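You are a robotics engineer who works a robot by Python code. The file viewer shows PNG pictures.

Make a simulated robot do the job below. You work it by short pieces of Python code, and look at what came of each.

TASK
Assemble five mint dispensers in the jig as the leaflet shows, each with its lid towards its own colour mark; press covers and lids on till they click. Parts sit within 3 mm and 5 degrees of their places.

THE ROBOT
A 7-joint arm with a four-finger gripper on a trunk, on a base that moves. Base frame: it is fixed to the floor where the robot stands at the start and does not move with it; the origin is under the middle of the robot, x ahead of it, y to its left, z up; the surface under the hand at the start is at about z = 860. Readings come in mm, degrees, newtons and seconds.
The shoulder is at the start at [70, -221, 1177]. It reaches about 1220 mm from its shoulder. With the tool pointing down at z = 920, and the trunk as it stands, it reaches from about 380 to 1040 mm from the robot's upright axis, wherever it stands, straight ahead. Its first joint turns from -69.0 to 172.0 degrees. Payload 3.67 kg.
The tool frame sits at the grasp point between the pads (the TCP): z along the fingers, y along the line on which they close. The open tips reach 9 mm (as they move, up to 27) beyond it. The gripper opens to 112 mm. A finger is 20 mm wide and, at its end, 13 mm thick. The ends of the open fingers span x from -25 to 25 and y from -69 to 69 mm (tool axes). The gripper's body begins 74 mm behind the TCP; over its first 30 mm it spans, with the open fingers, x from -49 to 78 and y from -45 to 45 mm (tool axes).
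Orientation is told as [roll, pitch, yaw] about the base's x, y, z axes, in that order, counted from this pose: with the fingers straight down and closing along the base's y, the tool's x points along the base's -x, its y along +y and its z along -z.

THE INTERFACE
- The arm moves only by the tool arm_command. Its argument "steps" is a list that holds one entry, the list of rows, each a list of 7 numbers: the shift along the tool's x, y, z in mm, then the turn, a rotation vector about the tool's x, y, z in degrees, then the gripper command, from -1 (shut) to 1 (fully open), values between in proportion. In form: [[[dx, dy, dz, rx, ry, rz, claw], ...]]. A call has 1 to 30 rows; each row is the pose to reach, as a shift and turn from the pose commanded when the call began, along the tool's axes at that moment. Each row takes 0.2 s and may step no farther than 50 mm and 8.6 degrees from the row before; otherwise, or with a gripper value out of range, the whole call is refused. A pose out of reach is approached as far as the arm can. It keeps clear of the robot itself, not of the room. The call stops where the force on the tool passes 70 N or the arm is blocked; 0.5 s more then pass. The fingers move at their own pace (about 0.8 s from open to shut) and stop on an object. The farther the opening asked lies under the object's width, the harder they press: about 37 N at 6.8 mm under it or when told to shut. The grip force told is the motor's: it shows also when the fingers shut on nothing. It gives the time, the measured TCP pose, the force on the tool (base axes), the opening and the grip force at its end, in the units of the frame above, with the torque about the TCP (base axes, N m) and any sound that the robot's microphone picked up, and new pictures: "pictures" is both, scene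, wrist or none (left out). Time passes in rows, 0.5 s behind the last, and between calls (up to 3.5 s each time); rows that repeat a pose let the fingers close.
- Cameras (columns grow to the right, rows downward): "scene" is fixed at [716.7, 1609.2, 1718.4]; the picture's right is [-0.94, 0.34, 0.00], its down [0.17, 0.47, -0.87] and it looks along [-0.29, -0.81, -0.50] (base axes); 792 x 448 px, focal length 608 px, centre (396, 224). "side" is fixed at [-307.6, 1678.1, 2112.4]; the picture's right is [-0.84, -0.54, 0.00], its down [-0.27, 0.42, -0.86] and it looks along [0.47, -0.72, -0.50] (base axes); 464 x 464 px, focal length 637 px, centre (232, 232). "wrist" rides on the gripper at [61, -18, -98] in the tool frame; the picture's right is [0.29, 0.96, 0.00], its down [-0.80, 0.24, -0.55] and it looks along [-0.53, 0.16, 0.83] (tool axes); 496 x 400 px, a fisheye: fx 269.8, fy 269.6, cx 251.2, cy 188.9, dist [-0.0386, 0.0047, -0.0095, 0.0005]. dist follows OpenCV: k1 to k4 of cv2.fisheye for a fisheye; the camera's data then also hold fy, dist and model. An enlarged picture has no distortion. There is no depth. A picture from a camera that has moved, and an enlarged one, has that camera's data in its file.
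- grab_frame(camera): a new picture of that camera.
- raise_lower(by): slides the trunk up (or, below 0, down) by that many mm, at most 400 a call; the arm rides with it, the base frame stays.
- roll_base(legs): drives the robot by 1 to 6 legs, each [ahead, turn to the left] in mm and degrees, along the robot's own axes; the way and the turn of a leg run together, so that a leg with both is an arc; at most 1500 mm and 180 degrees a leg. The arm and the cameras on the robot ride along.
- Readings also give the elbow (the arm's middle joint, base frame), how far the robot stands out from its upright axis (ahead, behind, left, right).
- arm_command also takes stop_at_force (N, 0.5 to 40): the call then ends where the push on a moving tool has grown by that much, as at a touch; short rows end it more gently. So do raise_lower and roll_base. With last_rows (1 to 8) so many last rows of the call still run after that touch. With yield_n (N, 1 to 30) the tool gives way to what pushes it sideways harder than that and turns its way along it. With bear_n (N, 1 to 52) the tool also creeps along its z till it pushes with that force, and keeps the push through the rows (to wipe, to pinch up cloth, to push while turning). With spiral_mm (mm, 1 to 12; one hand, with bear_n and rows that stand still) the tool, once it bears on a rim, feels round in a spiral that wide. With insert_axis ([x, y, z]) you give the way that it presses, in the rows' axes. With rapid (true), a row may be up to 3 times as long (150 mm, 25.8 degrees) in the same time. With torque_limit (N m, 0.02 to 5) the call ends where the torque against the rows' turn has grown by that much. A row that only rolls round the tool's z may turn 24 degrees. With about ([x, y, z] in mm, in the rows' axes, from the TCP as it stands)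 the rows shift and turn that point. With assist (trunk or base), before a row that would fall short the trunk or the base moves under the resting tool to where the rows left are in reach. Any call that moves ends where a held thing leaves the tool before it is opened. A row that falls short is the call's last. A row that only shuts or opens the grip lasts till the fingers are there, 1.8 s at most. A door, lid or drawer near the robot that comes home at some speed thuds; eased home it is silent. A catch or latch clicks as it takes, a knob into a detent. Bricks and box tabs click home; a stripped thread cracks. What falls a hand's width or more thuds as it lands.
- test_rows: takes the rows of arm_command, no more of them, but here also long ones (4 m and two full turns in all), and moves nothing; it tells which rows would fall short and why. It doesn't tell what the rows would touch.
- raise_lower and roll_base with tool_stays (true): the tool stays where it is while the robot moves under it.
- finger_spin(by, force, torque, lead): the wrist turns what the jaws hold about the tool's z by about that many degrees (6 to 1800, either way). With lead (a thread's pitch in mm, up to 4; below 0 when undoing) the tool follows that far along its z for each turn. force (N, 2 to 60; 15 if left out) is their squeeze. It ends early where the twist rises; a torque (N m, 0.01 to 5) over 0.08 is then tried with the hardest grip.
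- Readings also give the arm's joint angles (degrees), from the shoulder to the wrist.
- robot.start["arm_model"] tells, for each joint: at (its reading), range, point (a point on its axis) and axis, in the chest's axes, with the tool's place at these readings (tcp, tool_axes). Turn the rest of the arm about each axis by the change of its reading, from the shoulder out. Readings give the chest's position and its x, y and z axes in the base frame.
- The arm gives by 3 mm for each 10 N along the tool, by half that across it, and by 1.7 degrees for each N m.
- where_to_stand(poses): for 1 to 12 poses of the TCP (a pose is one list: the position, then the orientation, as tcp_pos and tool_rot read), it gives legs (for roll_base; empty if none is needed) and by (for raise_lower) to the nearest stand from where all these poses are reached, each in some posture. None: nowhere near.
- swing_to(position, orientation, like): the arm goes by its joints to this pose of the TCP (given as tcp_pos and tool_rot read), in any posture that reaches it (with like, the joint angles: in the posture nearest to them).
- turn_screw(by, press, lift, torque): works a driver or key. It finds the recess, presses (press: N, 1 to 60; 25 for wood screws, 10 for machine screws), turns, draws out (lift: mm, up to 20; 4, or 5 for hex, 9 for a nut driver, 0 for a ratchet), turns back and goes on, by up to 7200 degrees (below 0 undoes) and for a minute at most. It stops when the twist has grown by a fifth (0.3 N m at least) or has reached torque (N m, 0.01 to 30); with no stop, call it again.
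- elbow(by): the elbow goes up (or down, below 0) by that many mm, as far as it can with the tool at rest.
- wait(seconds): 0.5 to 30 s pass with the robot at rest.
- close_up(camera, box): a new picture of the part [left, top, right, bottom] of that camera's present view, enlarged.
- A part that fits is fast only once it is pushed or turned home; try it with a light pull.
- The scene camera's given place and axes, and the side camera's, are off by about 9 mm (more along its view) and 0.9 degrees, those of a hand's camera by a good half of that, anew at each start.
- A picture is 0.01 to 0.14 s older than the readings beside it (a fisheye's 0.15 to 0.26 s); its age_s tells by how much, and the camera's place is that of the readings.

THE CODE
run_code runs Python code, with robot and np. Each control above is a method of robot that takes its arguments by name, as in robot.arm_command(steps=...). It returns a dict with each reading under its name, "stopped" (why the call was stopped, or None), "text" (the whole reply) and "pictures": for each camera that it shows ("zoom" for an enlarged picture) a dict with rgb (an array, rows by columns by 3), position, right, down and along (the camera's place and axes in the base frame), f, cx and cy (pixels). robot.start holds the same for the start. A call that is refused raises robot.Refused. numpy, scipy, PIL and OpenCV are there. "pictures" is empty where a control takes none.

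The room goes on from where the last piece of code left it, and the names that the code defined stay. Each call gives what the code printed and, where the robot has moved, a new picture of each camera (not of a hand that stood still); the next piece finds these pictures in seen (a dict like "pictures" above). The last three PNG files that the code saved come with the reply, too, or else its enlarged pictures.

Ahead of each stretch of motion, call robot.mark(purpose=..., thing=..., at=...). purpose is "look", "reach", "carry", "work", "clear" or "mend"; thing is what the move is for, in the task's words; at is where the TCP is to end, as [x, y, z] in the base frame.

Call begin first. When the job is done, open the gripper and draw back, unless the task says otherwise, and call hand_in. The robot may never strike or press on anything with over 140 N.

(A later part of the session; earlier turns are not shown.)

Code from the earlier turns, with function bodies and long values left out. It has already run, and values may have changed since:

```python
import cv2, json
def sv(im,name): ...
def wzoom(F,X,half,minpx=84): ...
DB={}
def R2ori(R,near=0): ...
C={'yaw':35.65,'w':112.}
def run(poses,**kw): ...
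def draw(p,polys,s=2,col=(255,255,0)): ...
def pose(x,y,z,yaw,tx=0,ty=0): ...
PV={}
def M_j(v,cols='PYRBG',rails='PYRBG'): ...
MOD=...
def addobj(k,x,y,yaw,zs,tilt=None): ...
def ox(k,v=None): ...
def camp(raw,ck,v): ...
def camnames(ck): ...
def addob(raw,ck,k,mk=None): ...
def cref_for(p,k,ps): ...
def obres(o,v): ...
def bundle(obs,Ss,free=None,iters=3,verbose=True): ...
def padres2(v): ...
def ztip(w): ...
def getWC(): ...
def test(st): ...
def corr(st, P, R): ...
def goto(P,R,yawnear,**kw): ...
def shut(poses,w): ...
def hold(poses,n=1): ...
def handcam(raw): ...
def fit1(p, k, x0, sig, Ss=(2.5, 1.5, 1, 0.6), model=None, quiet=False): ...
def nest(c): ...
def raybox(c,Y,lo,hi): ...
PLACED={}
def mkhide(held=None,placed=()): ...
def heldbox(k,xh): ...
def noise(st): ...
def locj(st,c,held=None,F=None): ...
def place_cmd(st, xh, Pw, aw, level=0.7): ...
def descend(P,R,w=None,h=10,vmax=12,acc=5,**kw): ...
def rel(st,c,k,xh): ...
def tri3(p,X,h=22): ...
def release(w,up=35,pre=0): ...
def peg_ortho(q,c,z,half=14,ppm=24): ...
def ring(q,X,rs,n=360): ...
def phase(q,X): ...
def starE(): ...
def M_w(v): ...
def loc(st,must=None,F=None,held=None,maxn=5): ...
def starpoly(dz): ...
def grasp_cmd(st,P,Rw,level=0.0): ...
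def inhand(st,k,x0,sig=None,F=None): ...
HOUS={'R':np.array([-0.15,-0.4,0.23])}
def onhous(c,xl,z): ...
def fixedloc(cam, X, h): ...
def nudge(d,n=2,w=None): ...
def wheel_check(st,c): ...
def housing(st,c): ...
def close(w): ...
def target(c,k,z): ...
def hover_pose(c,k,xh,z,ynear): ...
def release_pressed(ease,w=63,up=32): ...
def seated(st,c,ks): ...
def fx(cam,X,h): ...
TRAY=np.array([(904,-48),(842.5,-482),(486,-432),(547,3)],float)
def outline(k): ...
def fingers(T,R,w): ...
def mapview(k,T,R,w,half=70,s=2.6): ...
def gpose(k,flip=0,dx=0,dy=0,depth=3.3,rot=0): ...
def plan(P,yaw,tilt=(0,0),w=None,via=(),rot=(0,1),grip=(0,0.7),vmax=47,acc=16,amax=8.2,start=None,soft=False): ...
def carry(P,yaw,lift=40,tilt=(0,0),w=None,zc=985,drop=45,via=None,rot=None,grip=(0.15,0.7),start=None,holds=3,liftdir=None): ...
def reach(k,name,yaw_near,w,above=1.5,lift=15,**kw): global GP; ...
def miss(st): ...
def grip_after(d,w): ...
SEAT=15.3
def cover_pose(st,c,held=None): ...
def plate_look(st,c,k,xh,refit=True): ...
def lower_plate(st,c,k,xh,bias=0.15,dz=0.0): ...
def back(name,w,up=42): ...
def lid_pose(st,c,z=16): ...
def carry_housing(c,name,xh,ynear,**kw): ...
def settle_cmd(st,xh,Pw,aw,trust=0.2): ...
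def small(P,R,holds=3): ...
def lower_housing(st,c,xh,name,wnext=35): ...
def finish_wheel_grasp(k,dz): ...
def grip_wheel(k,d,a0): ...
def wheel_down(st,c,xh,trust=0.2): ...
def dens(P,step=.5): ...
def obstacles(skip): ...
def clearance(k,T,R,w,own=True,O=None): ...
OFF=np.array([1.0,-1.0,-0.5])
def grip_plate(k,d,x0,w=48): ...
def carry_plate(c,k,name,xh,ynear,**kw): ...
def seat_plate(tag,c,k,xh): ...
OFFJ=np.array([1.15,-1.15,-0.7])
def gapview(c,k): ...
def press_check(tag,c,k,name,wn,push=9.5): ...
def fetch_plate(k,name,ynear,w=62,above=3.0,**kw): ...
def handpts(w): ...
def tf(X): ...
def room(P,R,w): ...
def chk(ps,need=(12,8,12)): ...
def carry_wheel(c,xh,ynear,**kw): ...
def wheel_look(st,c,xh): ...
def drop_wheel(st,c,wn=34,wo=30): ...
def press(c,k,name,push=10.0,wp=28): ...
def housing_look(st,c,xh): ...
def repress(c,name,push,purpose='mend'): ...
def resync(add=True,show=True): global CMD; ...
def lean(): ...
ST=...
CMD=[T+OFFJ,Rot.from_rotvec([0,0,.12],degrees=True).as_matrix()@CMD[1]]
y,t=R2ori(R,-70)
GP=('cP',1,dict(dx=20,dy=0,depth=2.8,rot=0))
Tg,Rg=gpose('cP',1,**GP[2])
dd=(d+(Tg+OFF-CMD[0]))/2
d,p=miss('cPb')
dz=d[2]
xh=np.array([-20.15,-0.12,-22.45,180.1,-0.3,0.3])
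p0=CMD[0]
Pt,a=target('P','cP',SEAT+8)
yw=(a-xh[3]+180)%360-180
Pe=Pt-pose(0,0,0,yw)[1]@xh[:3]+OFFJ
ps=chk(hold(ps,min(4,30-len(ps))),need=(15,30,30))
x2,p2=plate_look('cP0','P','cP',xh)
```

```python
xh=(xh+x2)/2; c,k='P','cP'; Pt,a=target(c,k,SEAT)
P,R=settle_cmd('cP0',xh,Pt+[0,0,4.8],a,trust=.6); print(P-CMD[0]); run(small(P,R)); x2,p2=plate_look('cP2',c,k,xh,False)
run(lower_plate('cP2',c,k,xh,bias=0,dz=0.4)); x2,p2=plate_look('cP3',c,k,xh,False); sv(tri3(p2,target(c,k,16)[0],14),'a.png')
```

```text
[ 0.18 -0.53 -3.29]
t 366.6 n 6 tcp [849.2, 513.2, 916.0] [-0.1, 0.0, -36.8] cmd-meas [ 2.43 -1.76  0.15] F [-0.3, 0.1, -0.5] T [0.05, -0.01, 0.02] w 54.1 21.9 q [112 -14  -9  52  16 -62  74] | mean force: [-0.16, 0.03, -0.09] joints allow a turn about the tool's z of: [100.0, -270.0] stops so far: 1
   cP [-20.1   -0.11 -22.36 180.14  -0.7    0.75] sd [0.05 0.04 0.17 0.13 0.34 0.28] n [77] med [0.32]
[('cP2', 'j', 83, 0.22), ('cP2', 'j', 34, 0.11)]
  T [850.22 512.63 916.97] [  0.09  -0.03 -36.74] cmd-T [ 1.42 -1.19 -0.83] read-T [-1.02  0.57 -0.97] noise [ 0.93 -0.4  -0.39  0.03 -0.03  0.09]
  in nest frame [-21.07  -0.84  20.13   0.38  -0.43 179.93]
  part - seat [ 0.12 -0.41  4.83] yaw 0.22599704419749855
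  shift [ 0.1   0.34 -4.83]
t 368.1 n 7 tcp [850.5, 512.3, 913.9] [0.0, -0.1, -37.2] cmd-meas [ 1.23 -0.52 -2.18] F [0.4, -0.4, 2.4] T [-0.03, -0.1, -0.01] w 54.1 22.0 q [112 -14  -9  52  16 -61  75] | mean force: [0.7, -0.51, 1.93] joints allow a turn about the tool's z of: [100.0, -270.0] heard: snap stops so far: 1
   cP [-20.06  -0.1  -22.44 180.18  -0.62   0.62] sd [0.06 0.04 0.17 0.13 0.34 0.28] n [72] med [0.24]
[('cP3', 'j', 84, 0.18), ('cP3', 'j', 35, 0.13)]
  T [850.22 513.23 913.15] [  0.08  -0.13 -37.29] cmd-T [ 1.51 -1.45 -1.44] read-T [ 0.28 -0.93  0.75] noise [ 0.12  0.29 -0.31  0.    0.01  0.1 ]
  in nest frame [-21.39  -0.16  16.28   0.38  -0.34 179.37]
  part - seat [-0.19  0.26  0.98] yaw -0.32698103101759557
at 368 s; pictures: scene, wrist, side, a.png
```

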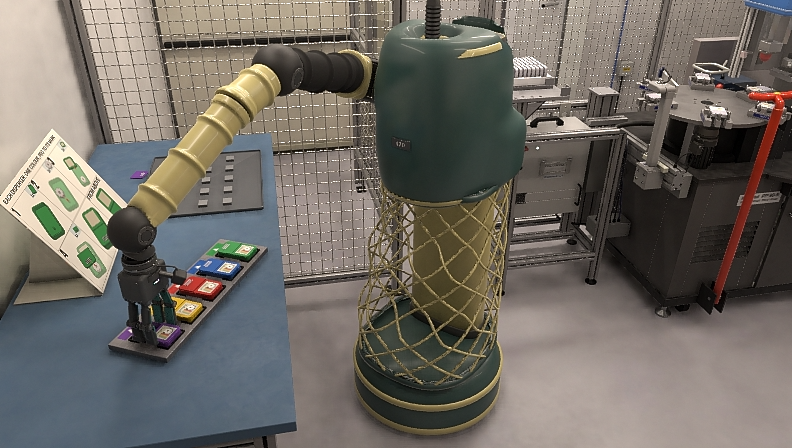

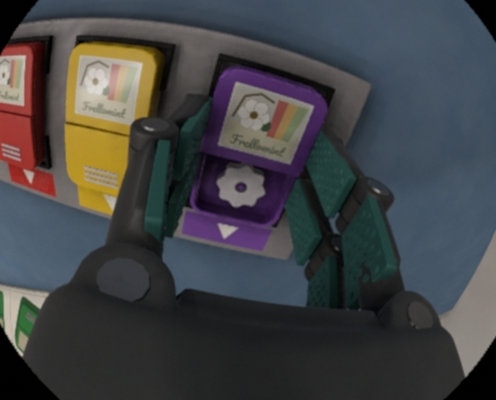

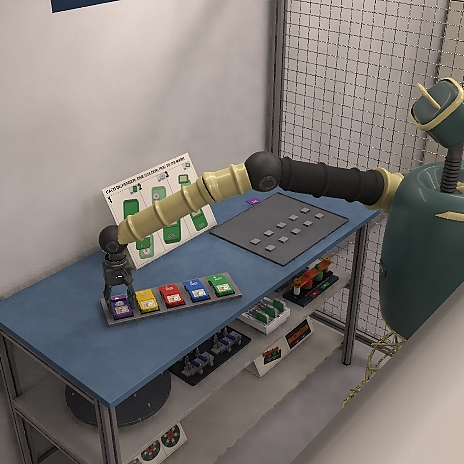

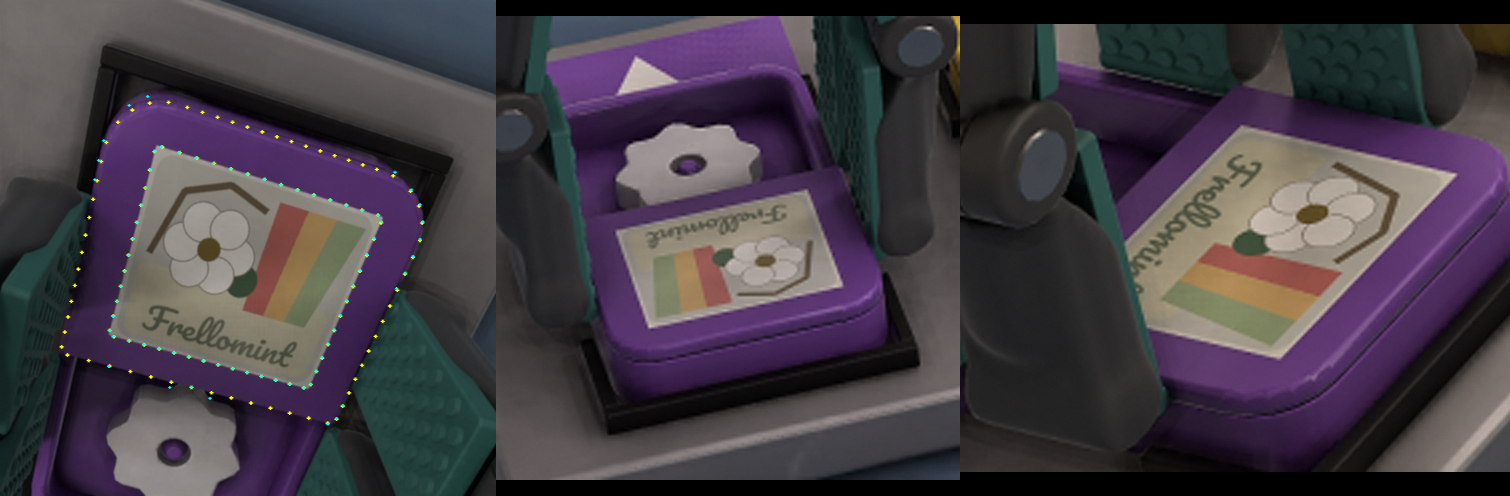

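```python
press('P','cP','purple cover',push=8.5); t_=ST['text']; locj('cP4','P'); print('  tcp above jig',test('cP4')[0][2]-nest('P')[0][2])
if 'pop' not in t_ or 'snap' in t_.split('pop')[-1]:
    back('purple cover',61); resync(); PLACED['P']=17; locj('cP5','P'); HOUS['P'],im=cover_pose('cP5','P')
sv(gapview('P','cP'),'a.png')
ims=[]
for flip,dx in((0,4.8),(0,0),(0,-7),(0,-13)):
    T,R=gpose('lP',flip,depth=3,dx=dx); print(flip,dx,T,R2ori(R,-30)[0],clearance('lP',T,R,60),room(T,R,60)); ims.append(mapview('lP',T,R,60))
sv(np.hstack(ims),'b.png')
```

```text
t 372.0 n 14 tcp [835.3, 524.4, 917.2] [0.0, -0.4, -37.4] cmd-meas [-0.08 -0.41 -9.11] F [-0.3, -0.7, 15.0] T [-0.09, 0.09, -0.04] w 28.1 0.1 q [113 -15  -9  52  16 -61  76] | mean force: [-0.27, -0.21, 15.31] joints allow a turn about the tool's z of: [100.0, -280.0] stops so far: 1
[('cP4', 'j', 79, 0.25), ('cP4', 'j', 31, 0.11)]
  T [833.42 524.7  917.58] [  0.23  -0.27 -37.32] cmd-T [ 1.81 -0.71 -9.49] read-T [ 1.88 -0.3  -0.38] noise [-0.62 -0.17  0.51 -0.02  0.    0.1 ]
  tcp above jig 43.237527435934226
t 373.3 n 6 tcp [834.1, 524.6, 951.6] [-0.1, -0.3, -37.4] cmd-meas [ 1.12 -0.61 -1.51] F [-0.4, 0.4, 0.6] T [-0.03, 0.05, -0.02] w 61.2 0.1 q [115 -15  -9  53  16 -63  76] | joints allow a turn about the tool's z of: [100.0, -280.0] stops so far: 1
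  resync [ 0.03 -0.04 -0.03 -0.01 -0.02 -0.  ] n 12
[('cP5', 'j', 112, 0.27), ('cP5', 'j', 43, 0.16)]
  T [833.95 525.13 950.47] [  0.01  -0.22 -37.39] cmd-T [ 1.31 -1.18 -0.41] read-T [ 0.15 -0.53  1.13] noise [-0.66 -0.42 -0.27  0.01 -0.01  0.05]
   cP [834.29 525.39 889.87 142.84  -0.    -0.04] sd [0.06 0.04 0.16 0.12 0.18 0.18] n [52] med [0.08]
  housing by cover [-0.28 -0.28 -0.63]
0 4.8 [ 885.76 -360.72  886.69] -203.45711304629697 {'rim': -6.2, 'lP': 3.0} [192.08 118.79 313.33]
0 0 [ 890.17 -362.63  886.69] -203.45711304629697 {'rim': -4.0, 'lP': 3.0} [192.8  114.16 312.07]
0 -7 [ 896.59 -365.41  886.69] -203.45711304629697 {'rim': 1.8, 'lP': 3.0} [194.02 107.41 310.22]
0 -13 [ 902.09 -367.8   886.69] -203.45711304629697 {'rim': 7.6, 'lP': 3.0} [195.21 101.62 308.63]
at 373 s; pictures: scene, wrist, side, a.png, b.png
```

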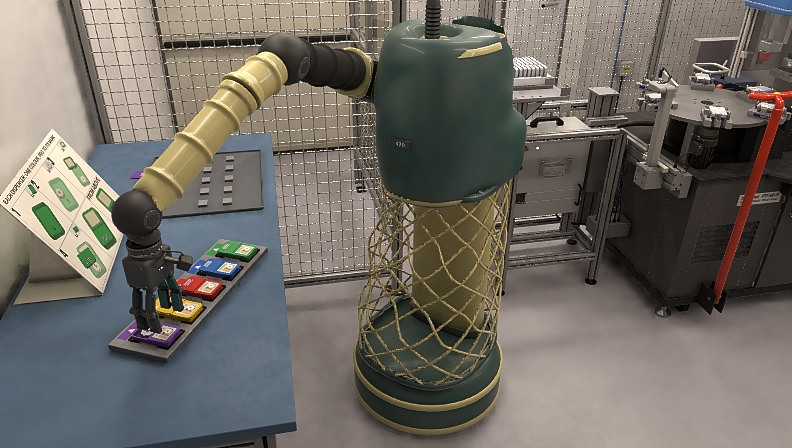

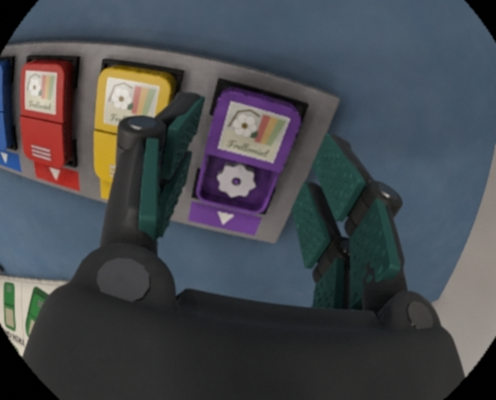

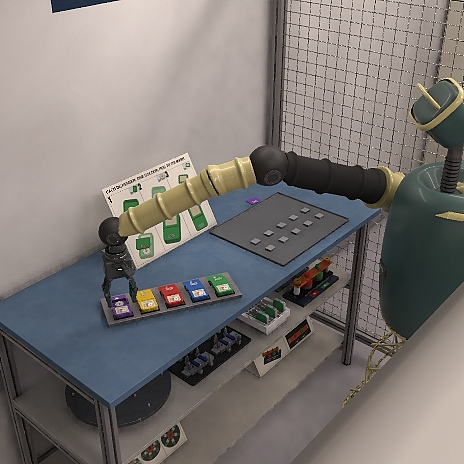

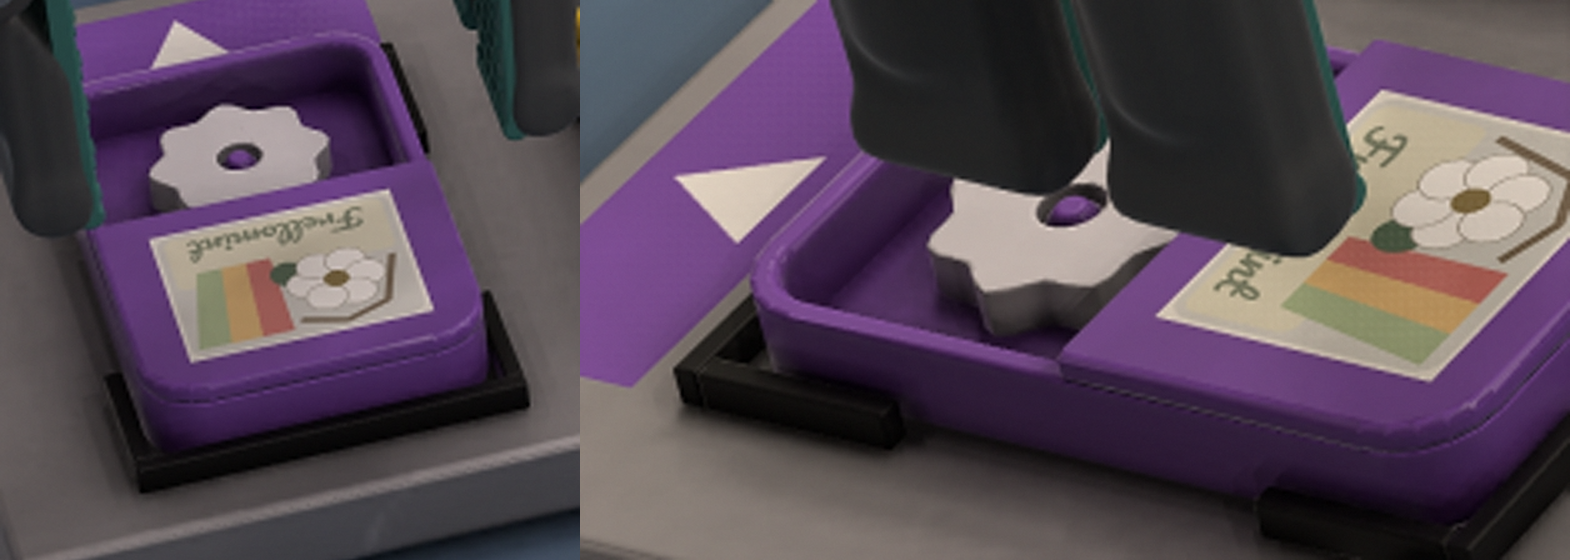

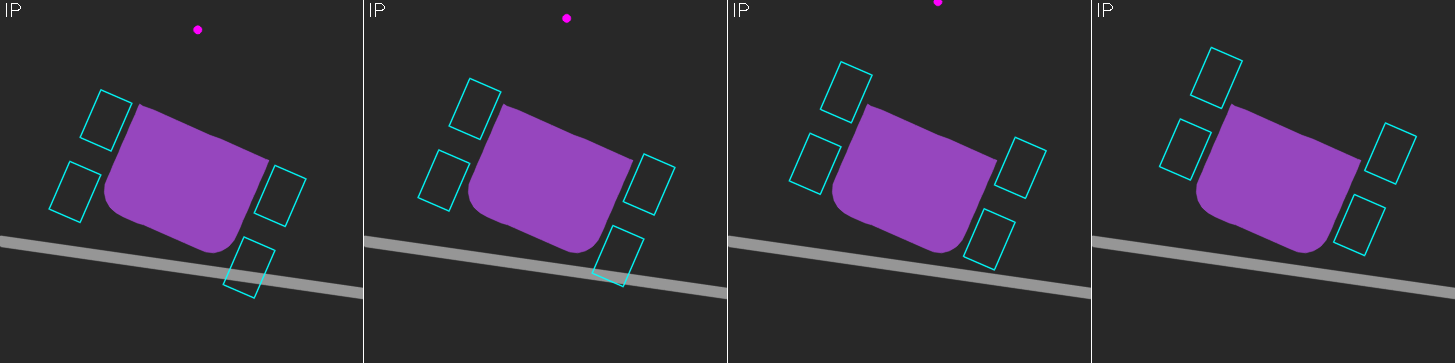

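```python
GP=('lP',1,dict(dx=9,dy=0,depth=2.6,rot=0)); Tg,Rg=gpose('lP',1,**GP[2]); y,t=R2ori(Rg,-30); print(Tg,y,clearance('lP',Tg,Rg,60))
p0=CMD[0]; Pe=Tg+OFF+[0,0,10]
ps=plan(Pe,y,(0,0),60,via=[p0+[-15,-35,25],[770,170,985],[815,-200,975],Pe+[-8,18,42],Pe+[0,0,16]],rot=(.15,.8),vmax=48,acc=11,soft=True)
print(np.array([np.r_[p_[0],p_[3]] for p_ in ps]).round(1)[-8:])
ps=chk(hold(ps,min(4,30-len(ps))),need=(40,30,30)); robot.mark(purpose='reach',thing='purple lid',at=list(map(float,Tg))); run(ps); lean(); resync()
d,p=miss('lPa'); F=DB['lPa']['F']; Tg,Rg=gpose('lP',1,**GP[2])
pz=wzoom(F,ox('lP')[:3]+[-14,0,0],56); q=camp(pz,'lPa',PV)
rim=np.linspace(np.r_[TRAY[0],868],np.r_[TRAY[1],868],40)[24:36]
sv(draw(q,[rim]+[np.vstack([f,f[:1]])+[0,0,868-f[0,2]] for f in fingers(Tg,Rg,60)],1),'b.png'); sv(tri3(p,ox('lP')[:3],15),'a.png')
```

```text
[ 898.42 -366.21  887.09] -23.457113046296968 {'rim': 3.7, 'lP': 3.0}
[[ 832.8 -223.5  966.   -23.5]
 [ 849.5 -267.1  958.5  -23.5]
 [ 870.3 -308.1  947.9  -23.5]
 [ 888.2 -343.3  935.6  -23.5]
 [ 897.2 -362.2  918.8  -23.5]
 [ 899.1 -366.6  904.9  -23.5]
 [ 899.4 -367.2  898.6  -23.5]
 [ 899.4 -367.2  896.6  -23.5]]
  room: leaflet, wall, fence [ 86.73 153.9  309.69] rows 29
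t 380.3 n 29 tcp [896.8, -364.5, 902.0] [-0.1, 0.0, -23.5] cmd-meas [ 2.62 -2.71 -5.41] F [0.3, -0.6, -0.8] T [-0.02, 0.04, 0.01] w 61.2 0.0 q [150  43 -37  92 -16 -38  18] | mean force: [0.08, -0.01, 0.07] joints allow a turn about the tool's z of: [210.0, -210.0] stops so far: 1
  lean 0.06
  resync [-0.13  0.1   0.53 -0.02 -0.02 -0.  ] n 13
[('lPa', 'lP', 110, 0.39)]
  T [ 898.   -365.79  898.96] [ -0.02  -0.16 -23.73] cmd-T [ 1.29 -1.31 -1.84] read-T [-1.2   1.29  3.04] noise [ 0.88 -0.47 -1.21 -0.01 -0.02 -0.03] sd [0.16 0.18 0.18]
  miss (hand axes) [  0.55  -0.22 -11.87] rot [0.02 0.16 0.31]
   lP [ 890.08 -362.64  864.18  156.74    0.27    0.39] sd [0.07 0.05 0.2  0.17 0.42 0.37] n [110] med [0.33]
  free fit - map [-0.08 -0.01  0.2   0.16  0.27  0.39]
at 380 s; pictures: scene, wrist, side, b.png, a.png
```

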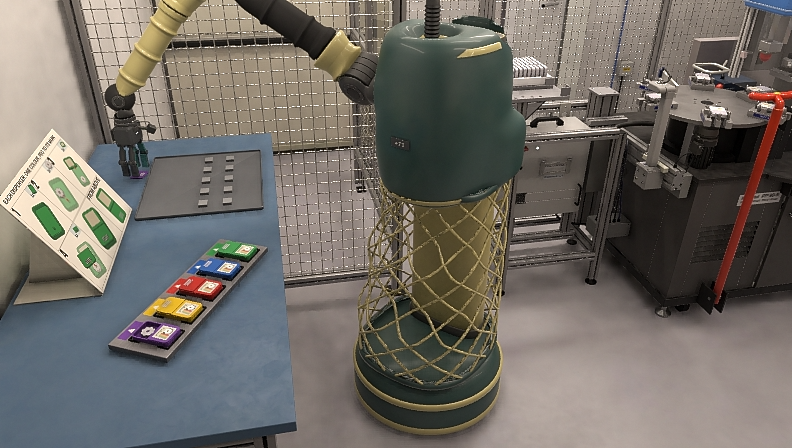

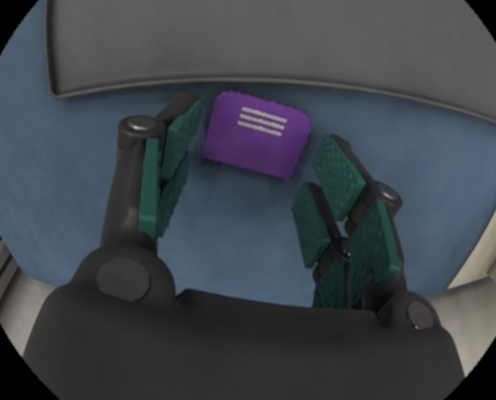

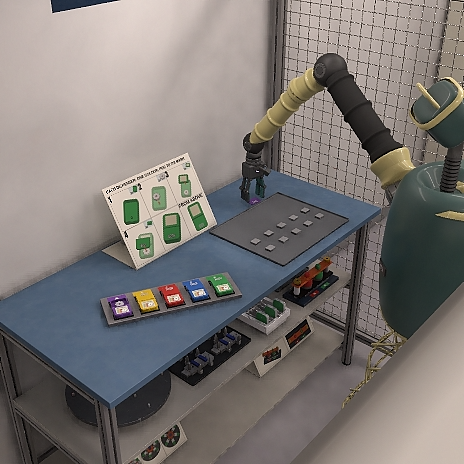

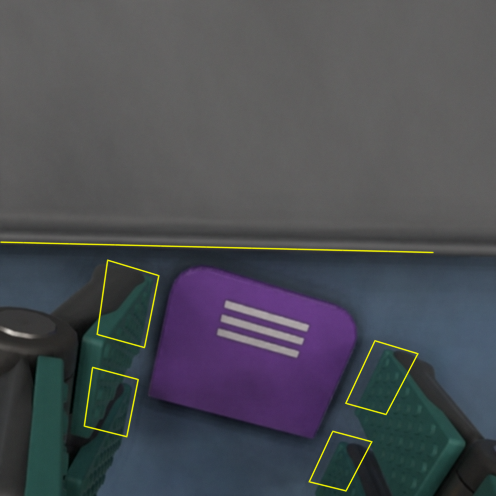

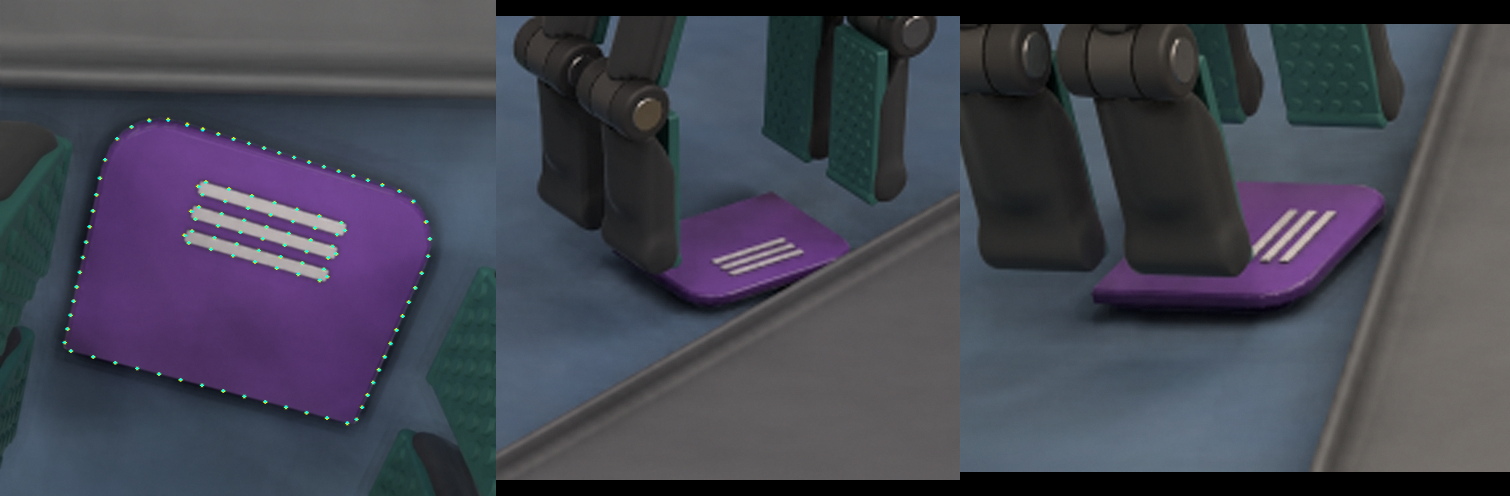

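```python
Pe=Tg+OFF+[0.2,-0.2,-0.3]; P0c=CMD[0].copy(); yw=C['yaw']; dd=Pe-P0c; print(dd)
run([(P0c+dd*[min(1,2*f),min(1,2*f),f],CMD[1],C['w'],yw) for f in(.2,.5,.78,.94,1,1,1,1)]); lean(); resync(); d,p=miss('lPb'); dz=d[2]
if abs(dz)<1.6 and np.linalg.norm(d)<3 and abs(ST['force'][2])<3:
    xh=grip_plate('lP',np.array([0,0,1.])*dz*(abs(dz)>.6),[-9,0,-23.1,180,0,0]); print(xh)
else: sv(tri3(p,ox('lP')[:3],15),'a.png')
```

```text
[  0.32  -0.31 -10.83]
t 382.7 n 8 tcp [898.4, -366.1, 886.6] [-0.1, 0.1, -23.5] cmd-meas [ 1.22 -1.31 -0.31] F [0.5, 0.5, 0.6] T [0.0, -0.04, 0.01] w 61.2 0.1 q [148  44 -36  92 -16 -38  18] | mean force: [0.03, -0.18, -0.01] joints allow a turn about the tool's z of: [210.0, -210.0] stops so far: 1
  lean 0.09
  resync [ 0.    0.02 -0.13  0.01  0.01  0.  ] n 14
[('lPb', 'lP', 110, 0.31)]
  T [ 898.24 -365.93  886.82] [  0.09   0.   -23.59] cmd-T [ 1.38 -1.46 -0.67] read-T [ 0.16 -0.17 -0.22] noise [-0.02 -0.15  0.49 -0.   -0.03 -0.02] sd [0.15 0.16 0.17]
  miss (hand axes) [ 0.27 -0.18  0.27] rot [-0.09 -0.    0.2 ]
   lP [ 890.1  -362.61  864.14  156.69   -0.      0.52] sd [0.07 0.05 0.19 0.17 0.39 0.35] n [110] med [0.28]
  free fit - map [-0.07  0.02  0.15  0.08 -0.    0.52]
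t 383.4 n 1 tcp [898.2, -366.4, 886.7] [0.0, 0.2, -23.5] cmd-meas [ 1.43 -0.99 -0.55] F [0.6, 0.3, 0.6] T [0.02, -0.03, 0.01] w 54.4 29.8 q [148  44 -36  92 -16 -38  17] | mean force: [-0.13, -0.11, 0.0] joints allow a turn about the tool's z of: [210.0, -210.0] stops so far: 1
   lP [ -9.56  -0.06 -21.7  179.61  -0.1    0.07] sd [0.1  0.08 0.26 0.21 0.49 0.34] n [86] med [0.19]
[ -9.56  -0.06 -21.7  179.61  -0.1    0.07]
at 383 s; pictures: scene, wrist, side, a.png
```

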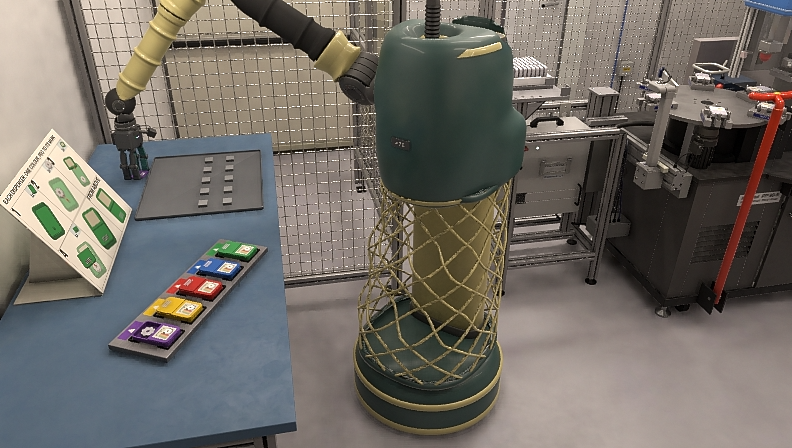

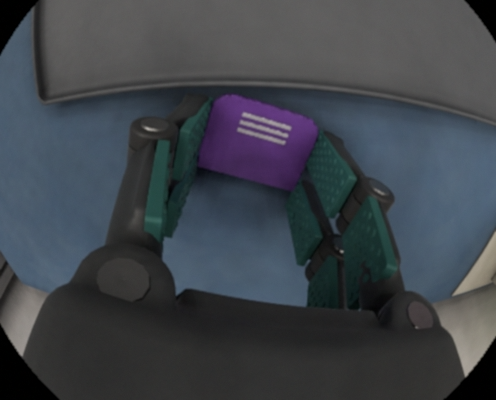

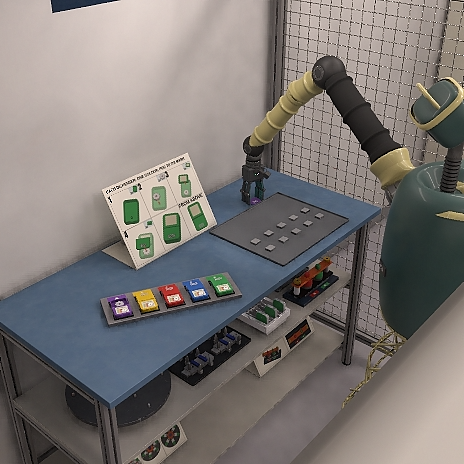

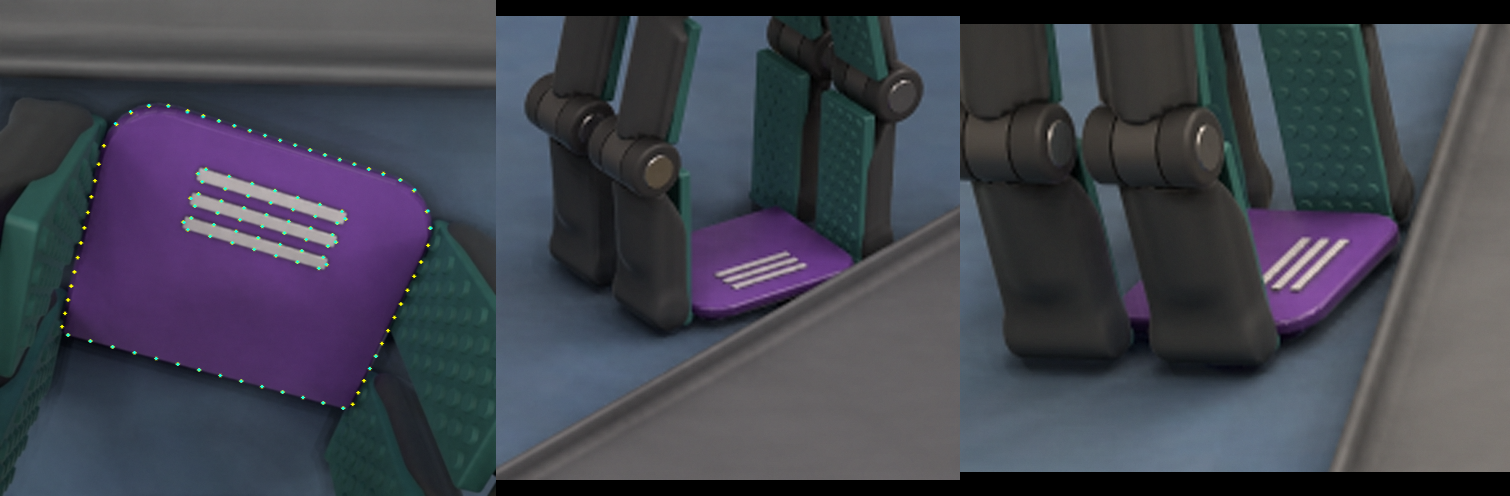

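```python
Fb,Fc=DB['lPb']['F'],DB['lPc']['F']
def sh(box):
    a=cv2.cvtColor(Fb['rgb'],cv2.COLOR_RGB2GRAY).astype(np.float32); b=cv2.cvtColor(Fc['rgb'],cv2.COLOR_RGB2GRAY).astype(np.float32)
    m=np.zeros(a.shape,np.uint8); m[box[1]:box[3],box[0]:box[2]]=1; W=np.eye(2,3,dtype=np.float32)
    cc,W=cv2.findTransformECC(a,b,W,cv2.MOTION_TRANSLATION,(3,100,1e-6),m,3); return W[:,2],cc
print('stripes',sh((230,106,296,150)),'tray corner',sh((25,60,90,110)),'rim',sh((300,70,420,108)))
pb=DB['lPb']['lP']; q=handcam(pb); xb,M=fit1(q,'lP',[-8.7,0,-22.7,180,0,0],[3,2,2,2,1.5,2])
pc=DB['lPc']['held']; q=handcam(pc)
for zf in(-22.7,-22.2): x_,M=fit1(q,'lP',[-9,0,zf,180,0,0],[2,.5,.02,2,.2,.2])
x_,M=fit1(q,'lP',[-9,0,-22.7,180,0,0],[2,.5,2,2,.2,.2],model=MOD['l'][0](PV)[1:])
print(len(MOD['l'][0](PV)))
```

```text
stripes (array([ 0.91, -0.59], dtype=float32), 0.9815171492457812) tray corner (array([-0.21, -0.4 ], dtype=float32), 0.9964113029140954) rim (array([ 0.02, -0.54], dtype=float32), 0.9934532082493572)
   lP [ -8.8   -0.25 -22.67 180.28  -0.29   0.48] sd [0.07 0.05 0.19 0.17 0.42 0.31] n [110] med [0.28]
   lP [ -9.2    0.12 -22.69 179.72   0.04  -0.29] sd [0.02 0.07 0.02 0.15 0.19 0.16] n [85] med [0.19]
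   lP [ -9.38   0.04 -22.2  179.69   0.03  -0.14] sd [0.02 0.06 0.02 0.14 0.19 0.16] n [86] med [0.22]
   lP [ -9.22   0.11 -22.69 179.67  -0.01  -0.01] sd [0.16 0.09 0.45 0.18 0.2  0.2 ] n [48] med [0.12]
2
at 383 s; pictures: none, as the robot has not moved
```

```python
xh=np.array([-9.25,0.05,-22.55,179.7,0,0]); p0=CMD[0]
Pt,a=target('P','lP',SEAT+8); yw=143.5+(a-xh[3]-143.5+180)%360-180; Pe=Pt-pose(0,0,0,yw)[1]@xh[:3]+OFFJ; print(Pe,yw)
for vm,ac in((48,14),(49.5,16),(49.8,20)):
    ps=plan(Pe,yw,(0,0),None,via=[p0+[0,0,18],p0+[-4,6,48],[800,-170,975],[775,200,985],Pe+[-18,-36,56],Pe+[0,0,40],Pe+[0,0,20]],rot=(.04,.93),vmax=vm,acc=ac,amax=8.4,soft=True)
    if len(ps)<=28: break
print(len(ps),vm,ac)
ps=chk(hold(ps,min(4,30-len(ps))),need=(30,30,30)); robot.mark(purpose='carry',thing='purple lid',at=list(map(float,Pe-OFFJ-[0,0,7]))); run(ps); resync()
x2,p2=plate_look('lP0','P','lP',xh,False); sv(tri3(p2,target('P','lP',18)[0],14),'a.png')
```

```text
[863.3  503.13 919.49] 143.13666360731048
27 48 14
  room: leaflet, wall, fence [102.96 153.93 310.17] rows 30
t 390.1 n 30 tcp [862.0, 504.6, 921.4] [0.0, -0.2, 143.1] cmd-meas [ 1.3  -1.47 -1.91] F [0.0, 0.0, -0.6] T [0.01, -0.01, -0.02] w 54.2 28.9 q [107   7  37  51 -41 -67 -82] | mean force: [0.14, -0.05, -0.28] joints allow a turn about the tool's z of: [280.0, -90.0] stops so far: 1
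  resync [-0.    0.02  0.09  0.01  0.01  0.  ] n 15
   lP [ -9.31   0.12 -22.32 179.65  -0.27  -0.39] sd [0.11 0.08 0.29 0.17 0.35 0.3 ] n [61] med [0.25]
[('lP0', 'j', 124, 0.12), ('lP0', 'j', 92, 0.17), ('lP0', 'j', 45, 0.14)]
  T [861.26 505.7  920.67] [  0.1   -0.24 143.04] cmd-T [ 2.04 -2.54 -1.08] read-T [ 0.74 -1.1   0.73] noise [-1.15  0.8   0.68  0.04  0.03  0.04]
  in nest frame [21.16  0.01 23.74 -0.11  0.24 -0.72]
   cP [834.38 525.41 889.34 142.81   0.03  -0.02] sd [0.12 0.07 0.14 0.14 0.18 0.18] n [36] med [0.11]
  housing by cover [-0.23 -0.23 -0.66]
  part - seat [-1.71  0.5   8.44] yaw -0.06845819239472917
at 390 s; pictures: scene, wrist, side, b.png, a.png
```

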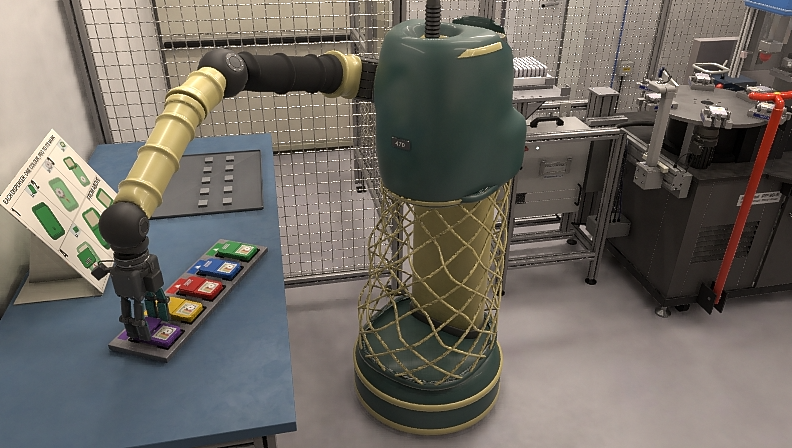

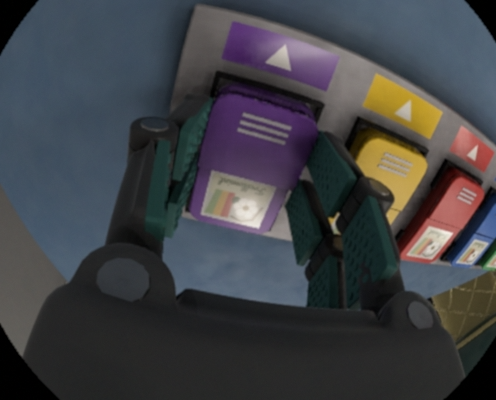

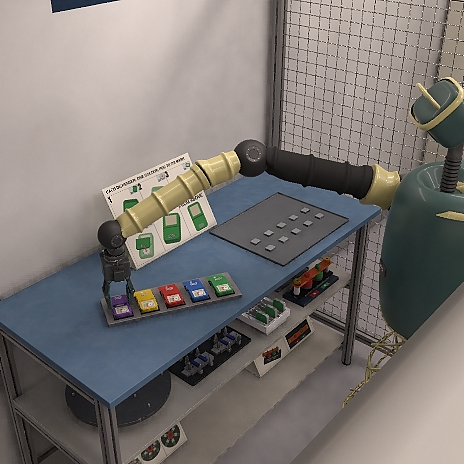

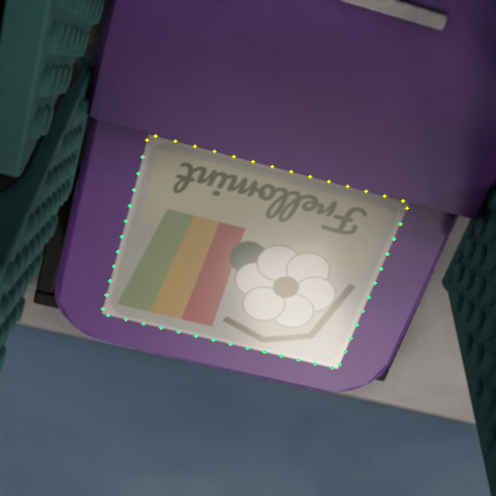

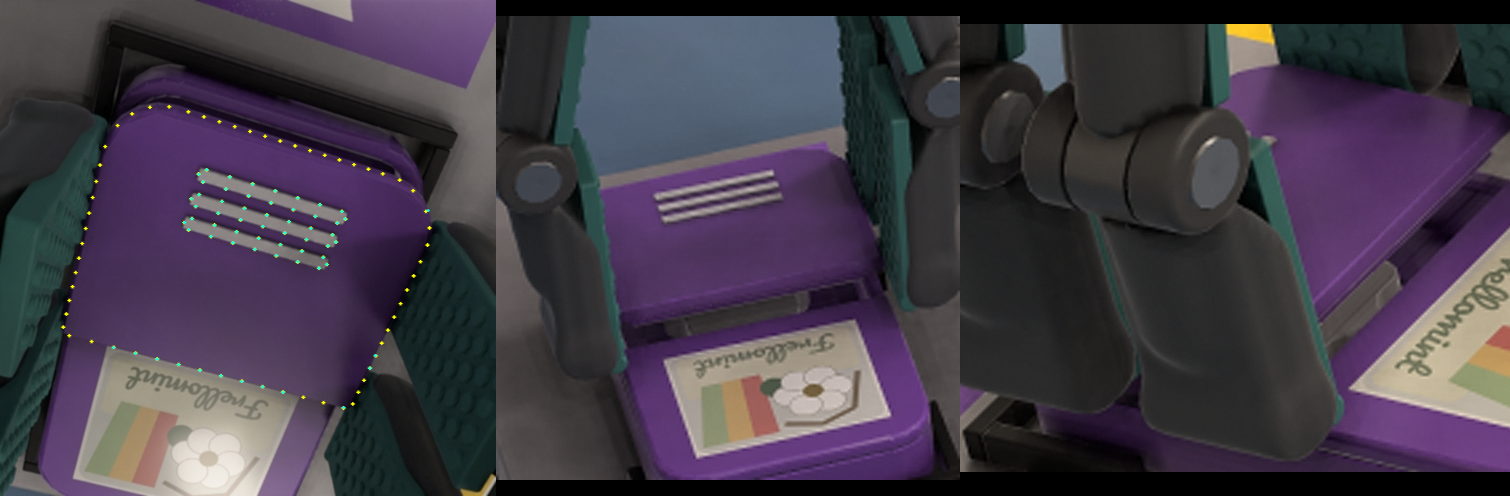

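```python
c,k='P','lP'; Pt,a=target(c,k,SEAT)
P,R=settle_cmd('lP0',xh,Pt+[0,0,4.7],a,trust=.5); print(P-CMD[0]); run(small(P,R)); x2,p2=plate_look('lP2',c,k,xh,False); sv(tri3(p2,target(c,k,16)[0],14),'a.png')
```

```text
[ 0.62 -0.74 -3.64]
t 391.4 n 6 tcp [864.1, 504.9, 916.6] [0.0, -0.2, 143.1] cmd-meas [-0.18 -2.48 -0.66] F [0.2, -1.0, -0.3] T [0.02, 0.02, 0.01] w 54.2 28.4 q [107   7  37  51 -41 -67 -82] | mean force: [0.04, -0.15, -0.08] joints allow a turn about the tool's z of: [280.0, -90.0] stops so far: 1
   lP [ -9.31   0.14 -22.41 179.69  -0.07   0.06] sd [0.11 0.08 0.3  0.17 0.38 0.4 ] n [53] med [0.25]
[('lP2', 'j', 122, 0.14), ('lP2', 'j', 90, 0.17), ('lP2', 'j', 42, 0.11)]
  T [862.56 504.28 916.15] [  0.    -0.14 143.04] cmd-T [ 1.36 -1.86 -0.2 ] read-T [1.54 0.62 0.45] noise [-0.68  0.04 -0.1  -0.    0.02  0.06]
  in nest frame [23.09 -0.32 19.23 -0.    0.14 -0.73]
   cP [834.35 525.36 889.43 142.83   0.02  -0.05] sd [0.1  0.06 0.14 0.13 0.15 0.15] n [52] med [0.07]
  housing by cover [-0.22 -0.28 -0.63]
  part - seat [0.21 0.22 3.93] yaw -0.09344890682299933
at 391 s; pictures: scene, wrist, side, b.png, a.png
```

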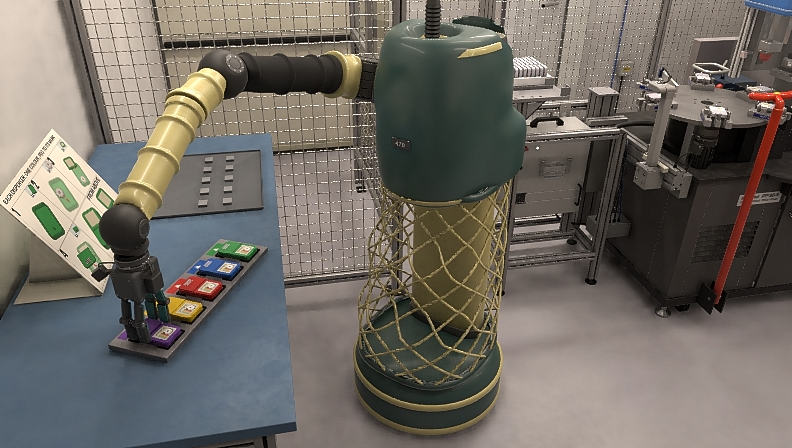

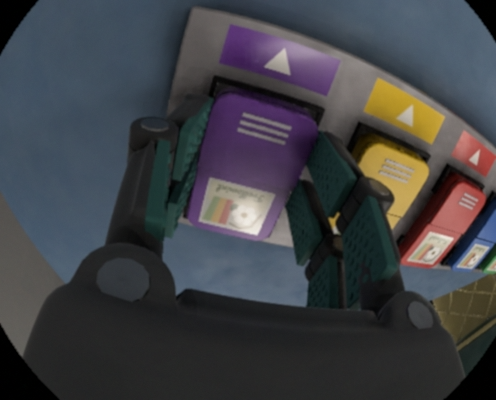

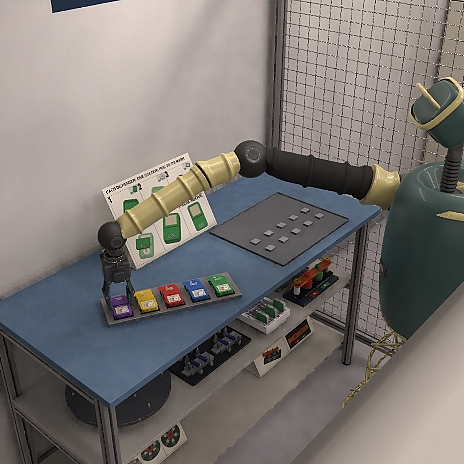

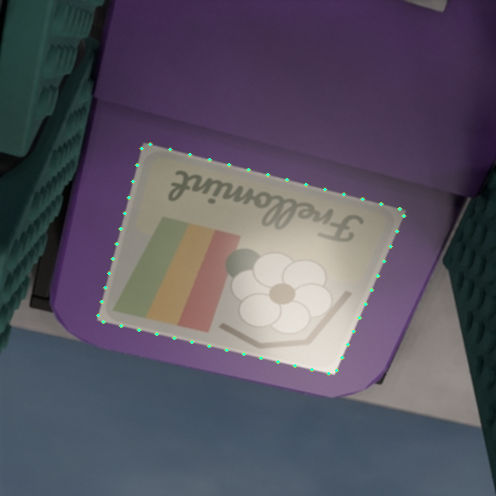

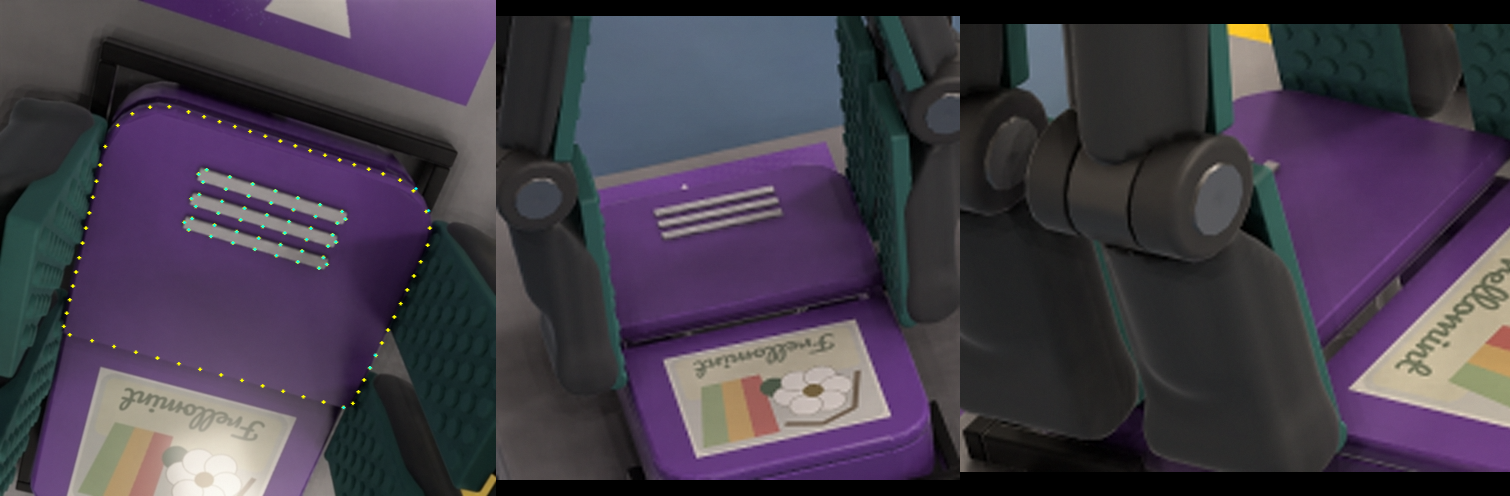

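```python
P,R=place_cmd('lP2',xh,Pt+pose(0,0,0,a)[1]@[0.1,0,0],a,level=0); P[:2]=CMD[0][:2]+.6*(P-CMD[0])[:2]; R=CMD[1]; print(P-CMD[0])
run([(P+[0,0,z],R,C['w'],C['yaw']) for z in(3.3,2.3,1.2,.4,.4,.4,.4)]); x2,p2=plate_look('lP3',c,k,xh,False); sv(tri3(p2,target(c,k,16)[0],14),'a.png')
```

```text
[-0.13 -0.05 -3.93]
t 392.9 n 7 tcp [861.6, 504.0, 915.5] [-0.1, -0.3, 143.1] cmd-meas [ 2.19 -1.63 -3.09] F [-0.2, -0.1, 3.7] T [0.07, -0.03, -0.04] w 54.2 29.2 q [107   7  37  51 -41 -67 -82] | mean force: [-0.3, -0.24, 3.84] joints allow a turn about the tool's z of: [280.0, -90.0] stops so far: 1
   lP [ -9.32   0.13 -22.4  179.69  -0.1    0.07] sd [0.11 0.08 0.3  0.17 0.38 0.37] n [54] med [0.24]
[('lP3', 'j', 123, 0.11), ('lP3', 'j', 91, 0.17), ('lP3', 'j', 42, 0.11)]
  T [862.15 503.78 914.75] [ -0.1   -0.26 143.03] cmd-T [ 1.64 -1.41 -2.34] read-T [-0.55  0.22  0.75] noise [-0.44 -0.22  0.41  0.    0.02  0.13]
  in nest frame [23.02 -0.92 17.82  0.1   0.26 -0.74]
   cP [833.96 525.32 889.25 142.92  -0.05  -0.06] sd [0.1  0.06 0.14 0.13 0.15 0.15] n [52] med [0.1]
  housing by cover [-0.51 -0.51 -0.55]
  part - seat [ 0.43 -0.18  2.52] yaw -0.1892229307606783
at 393 s; pictures: scene, wrist, side, b.png, a.png
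```

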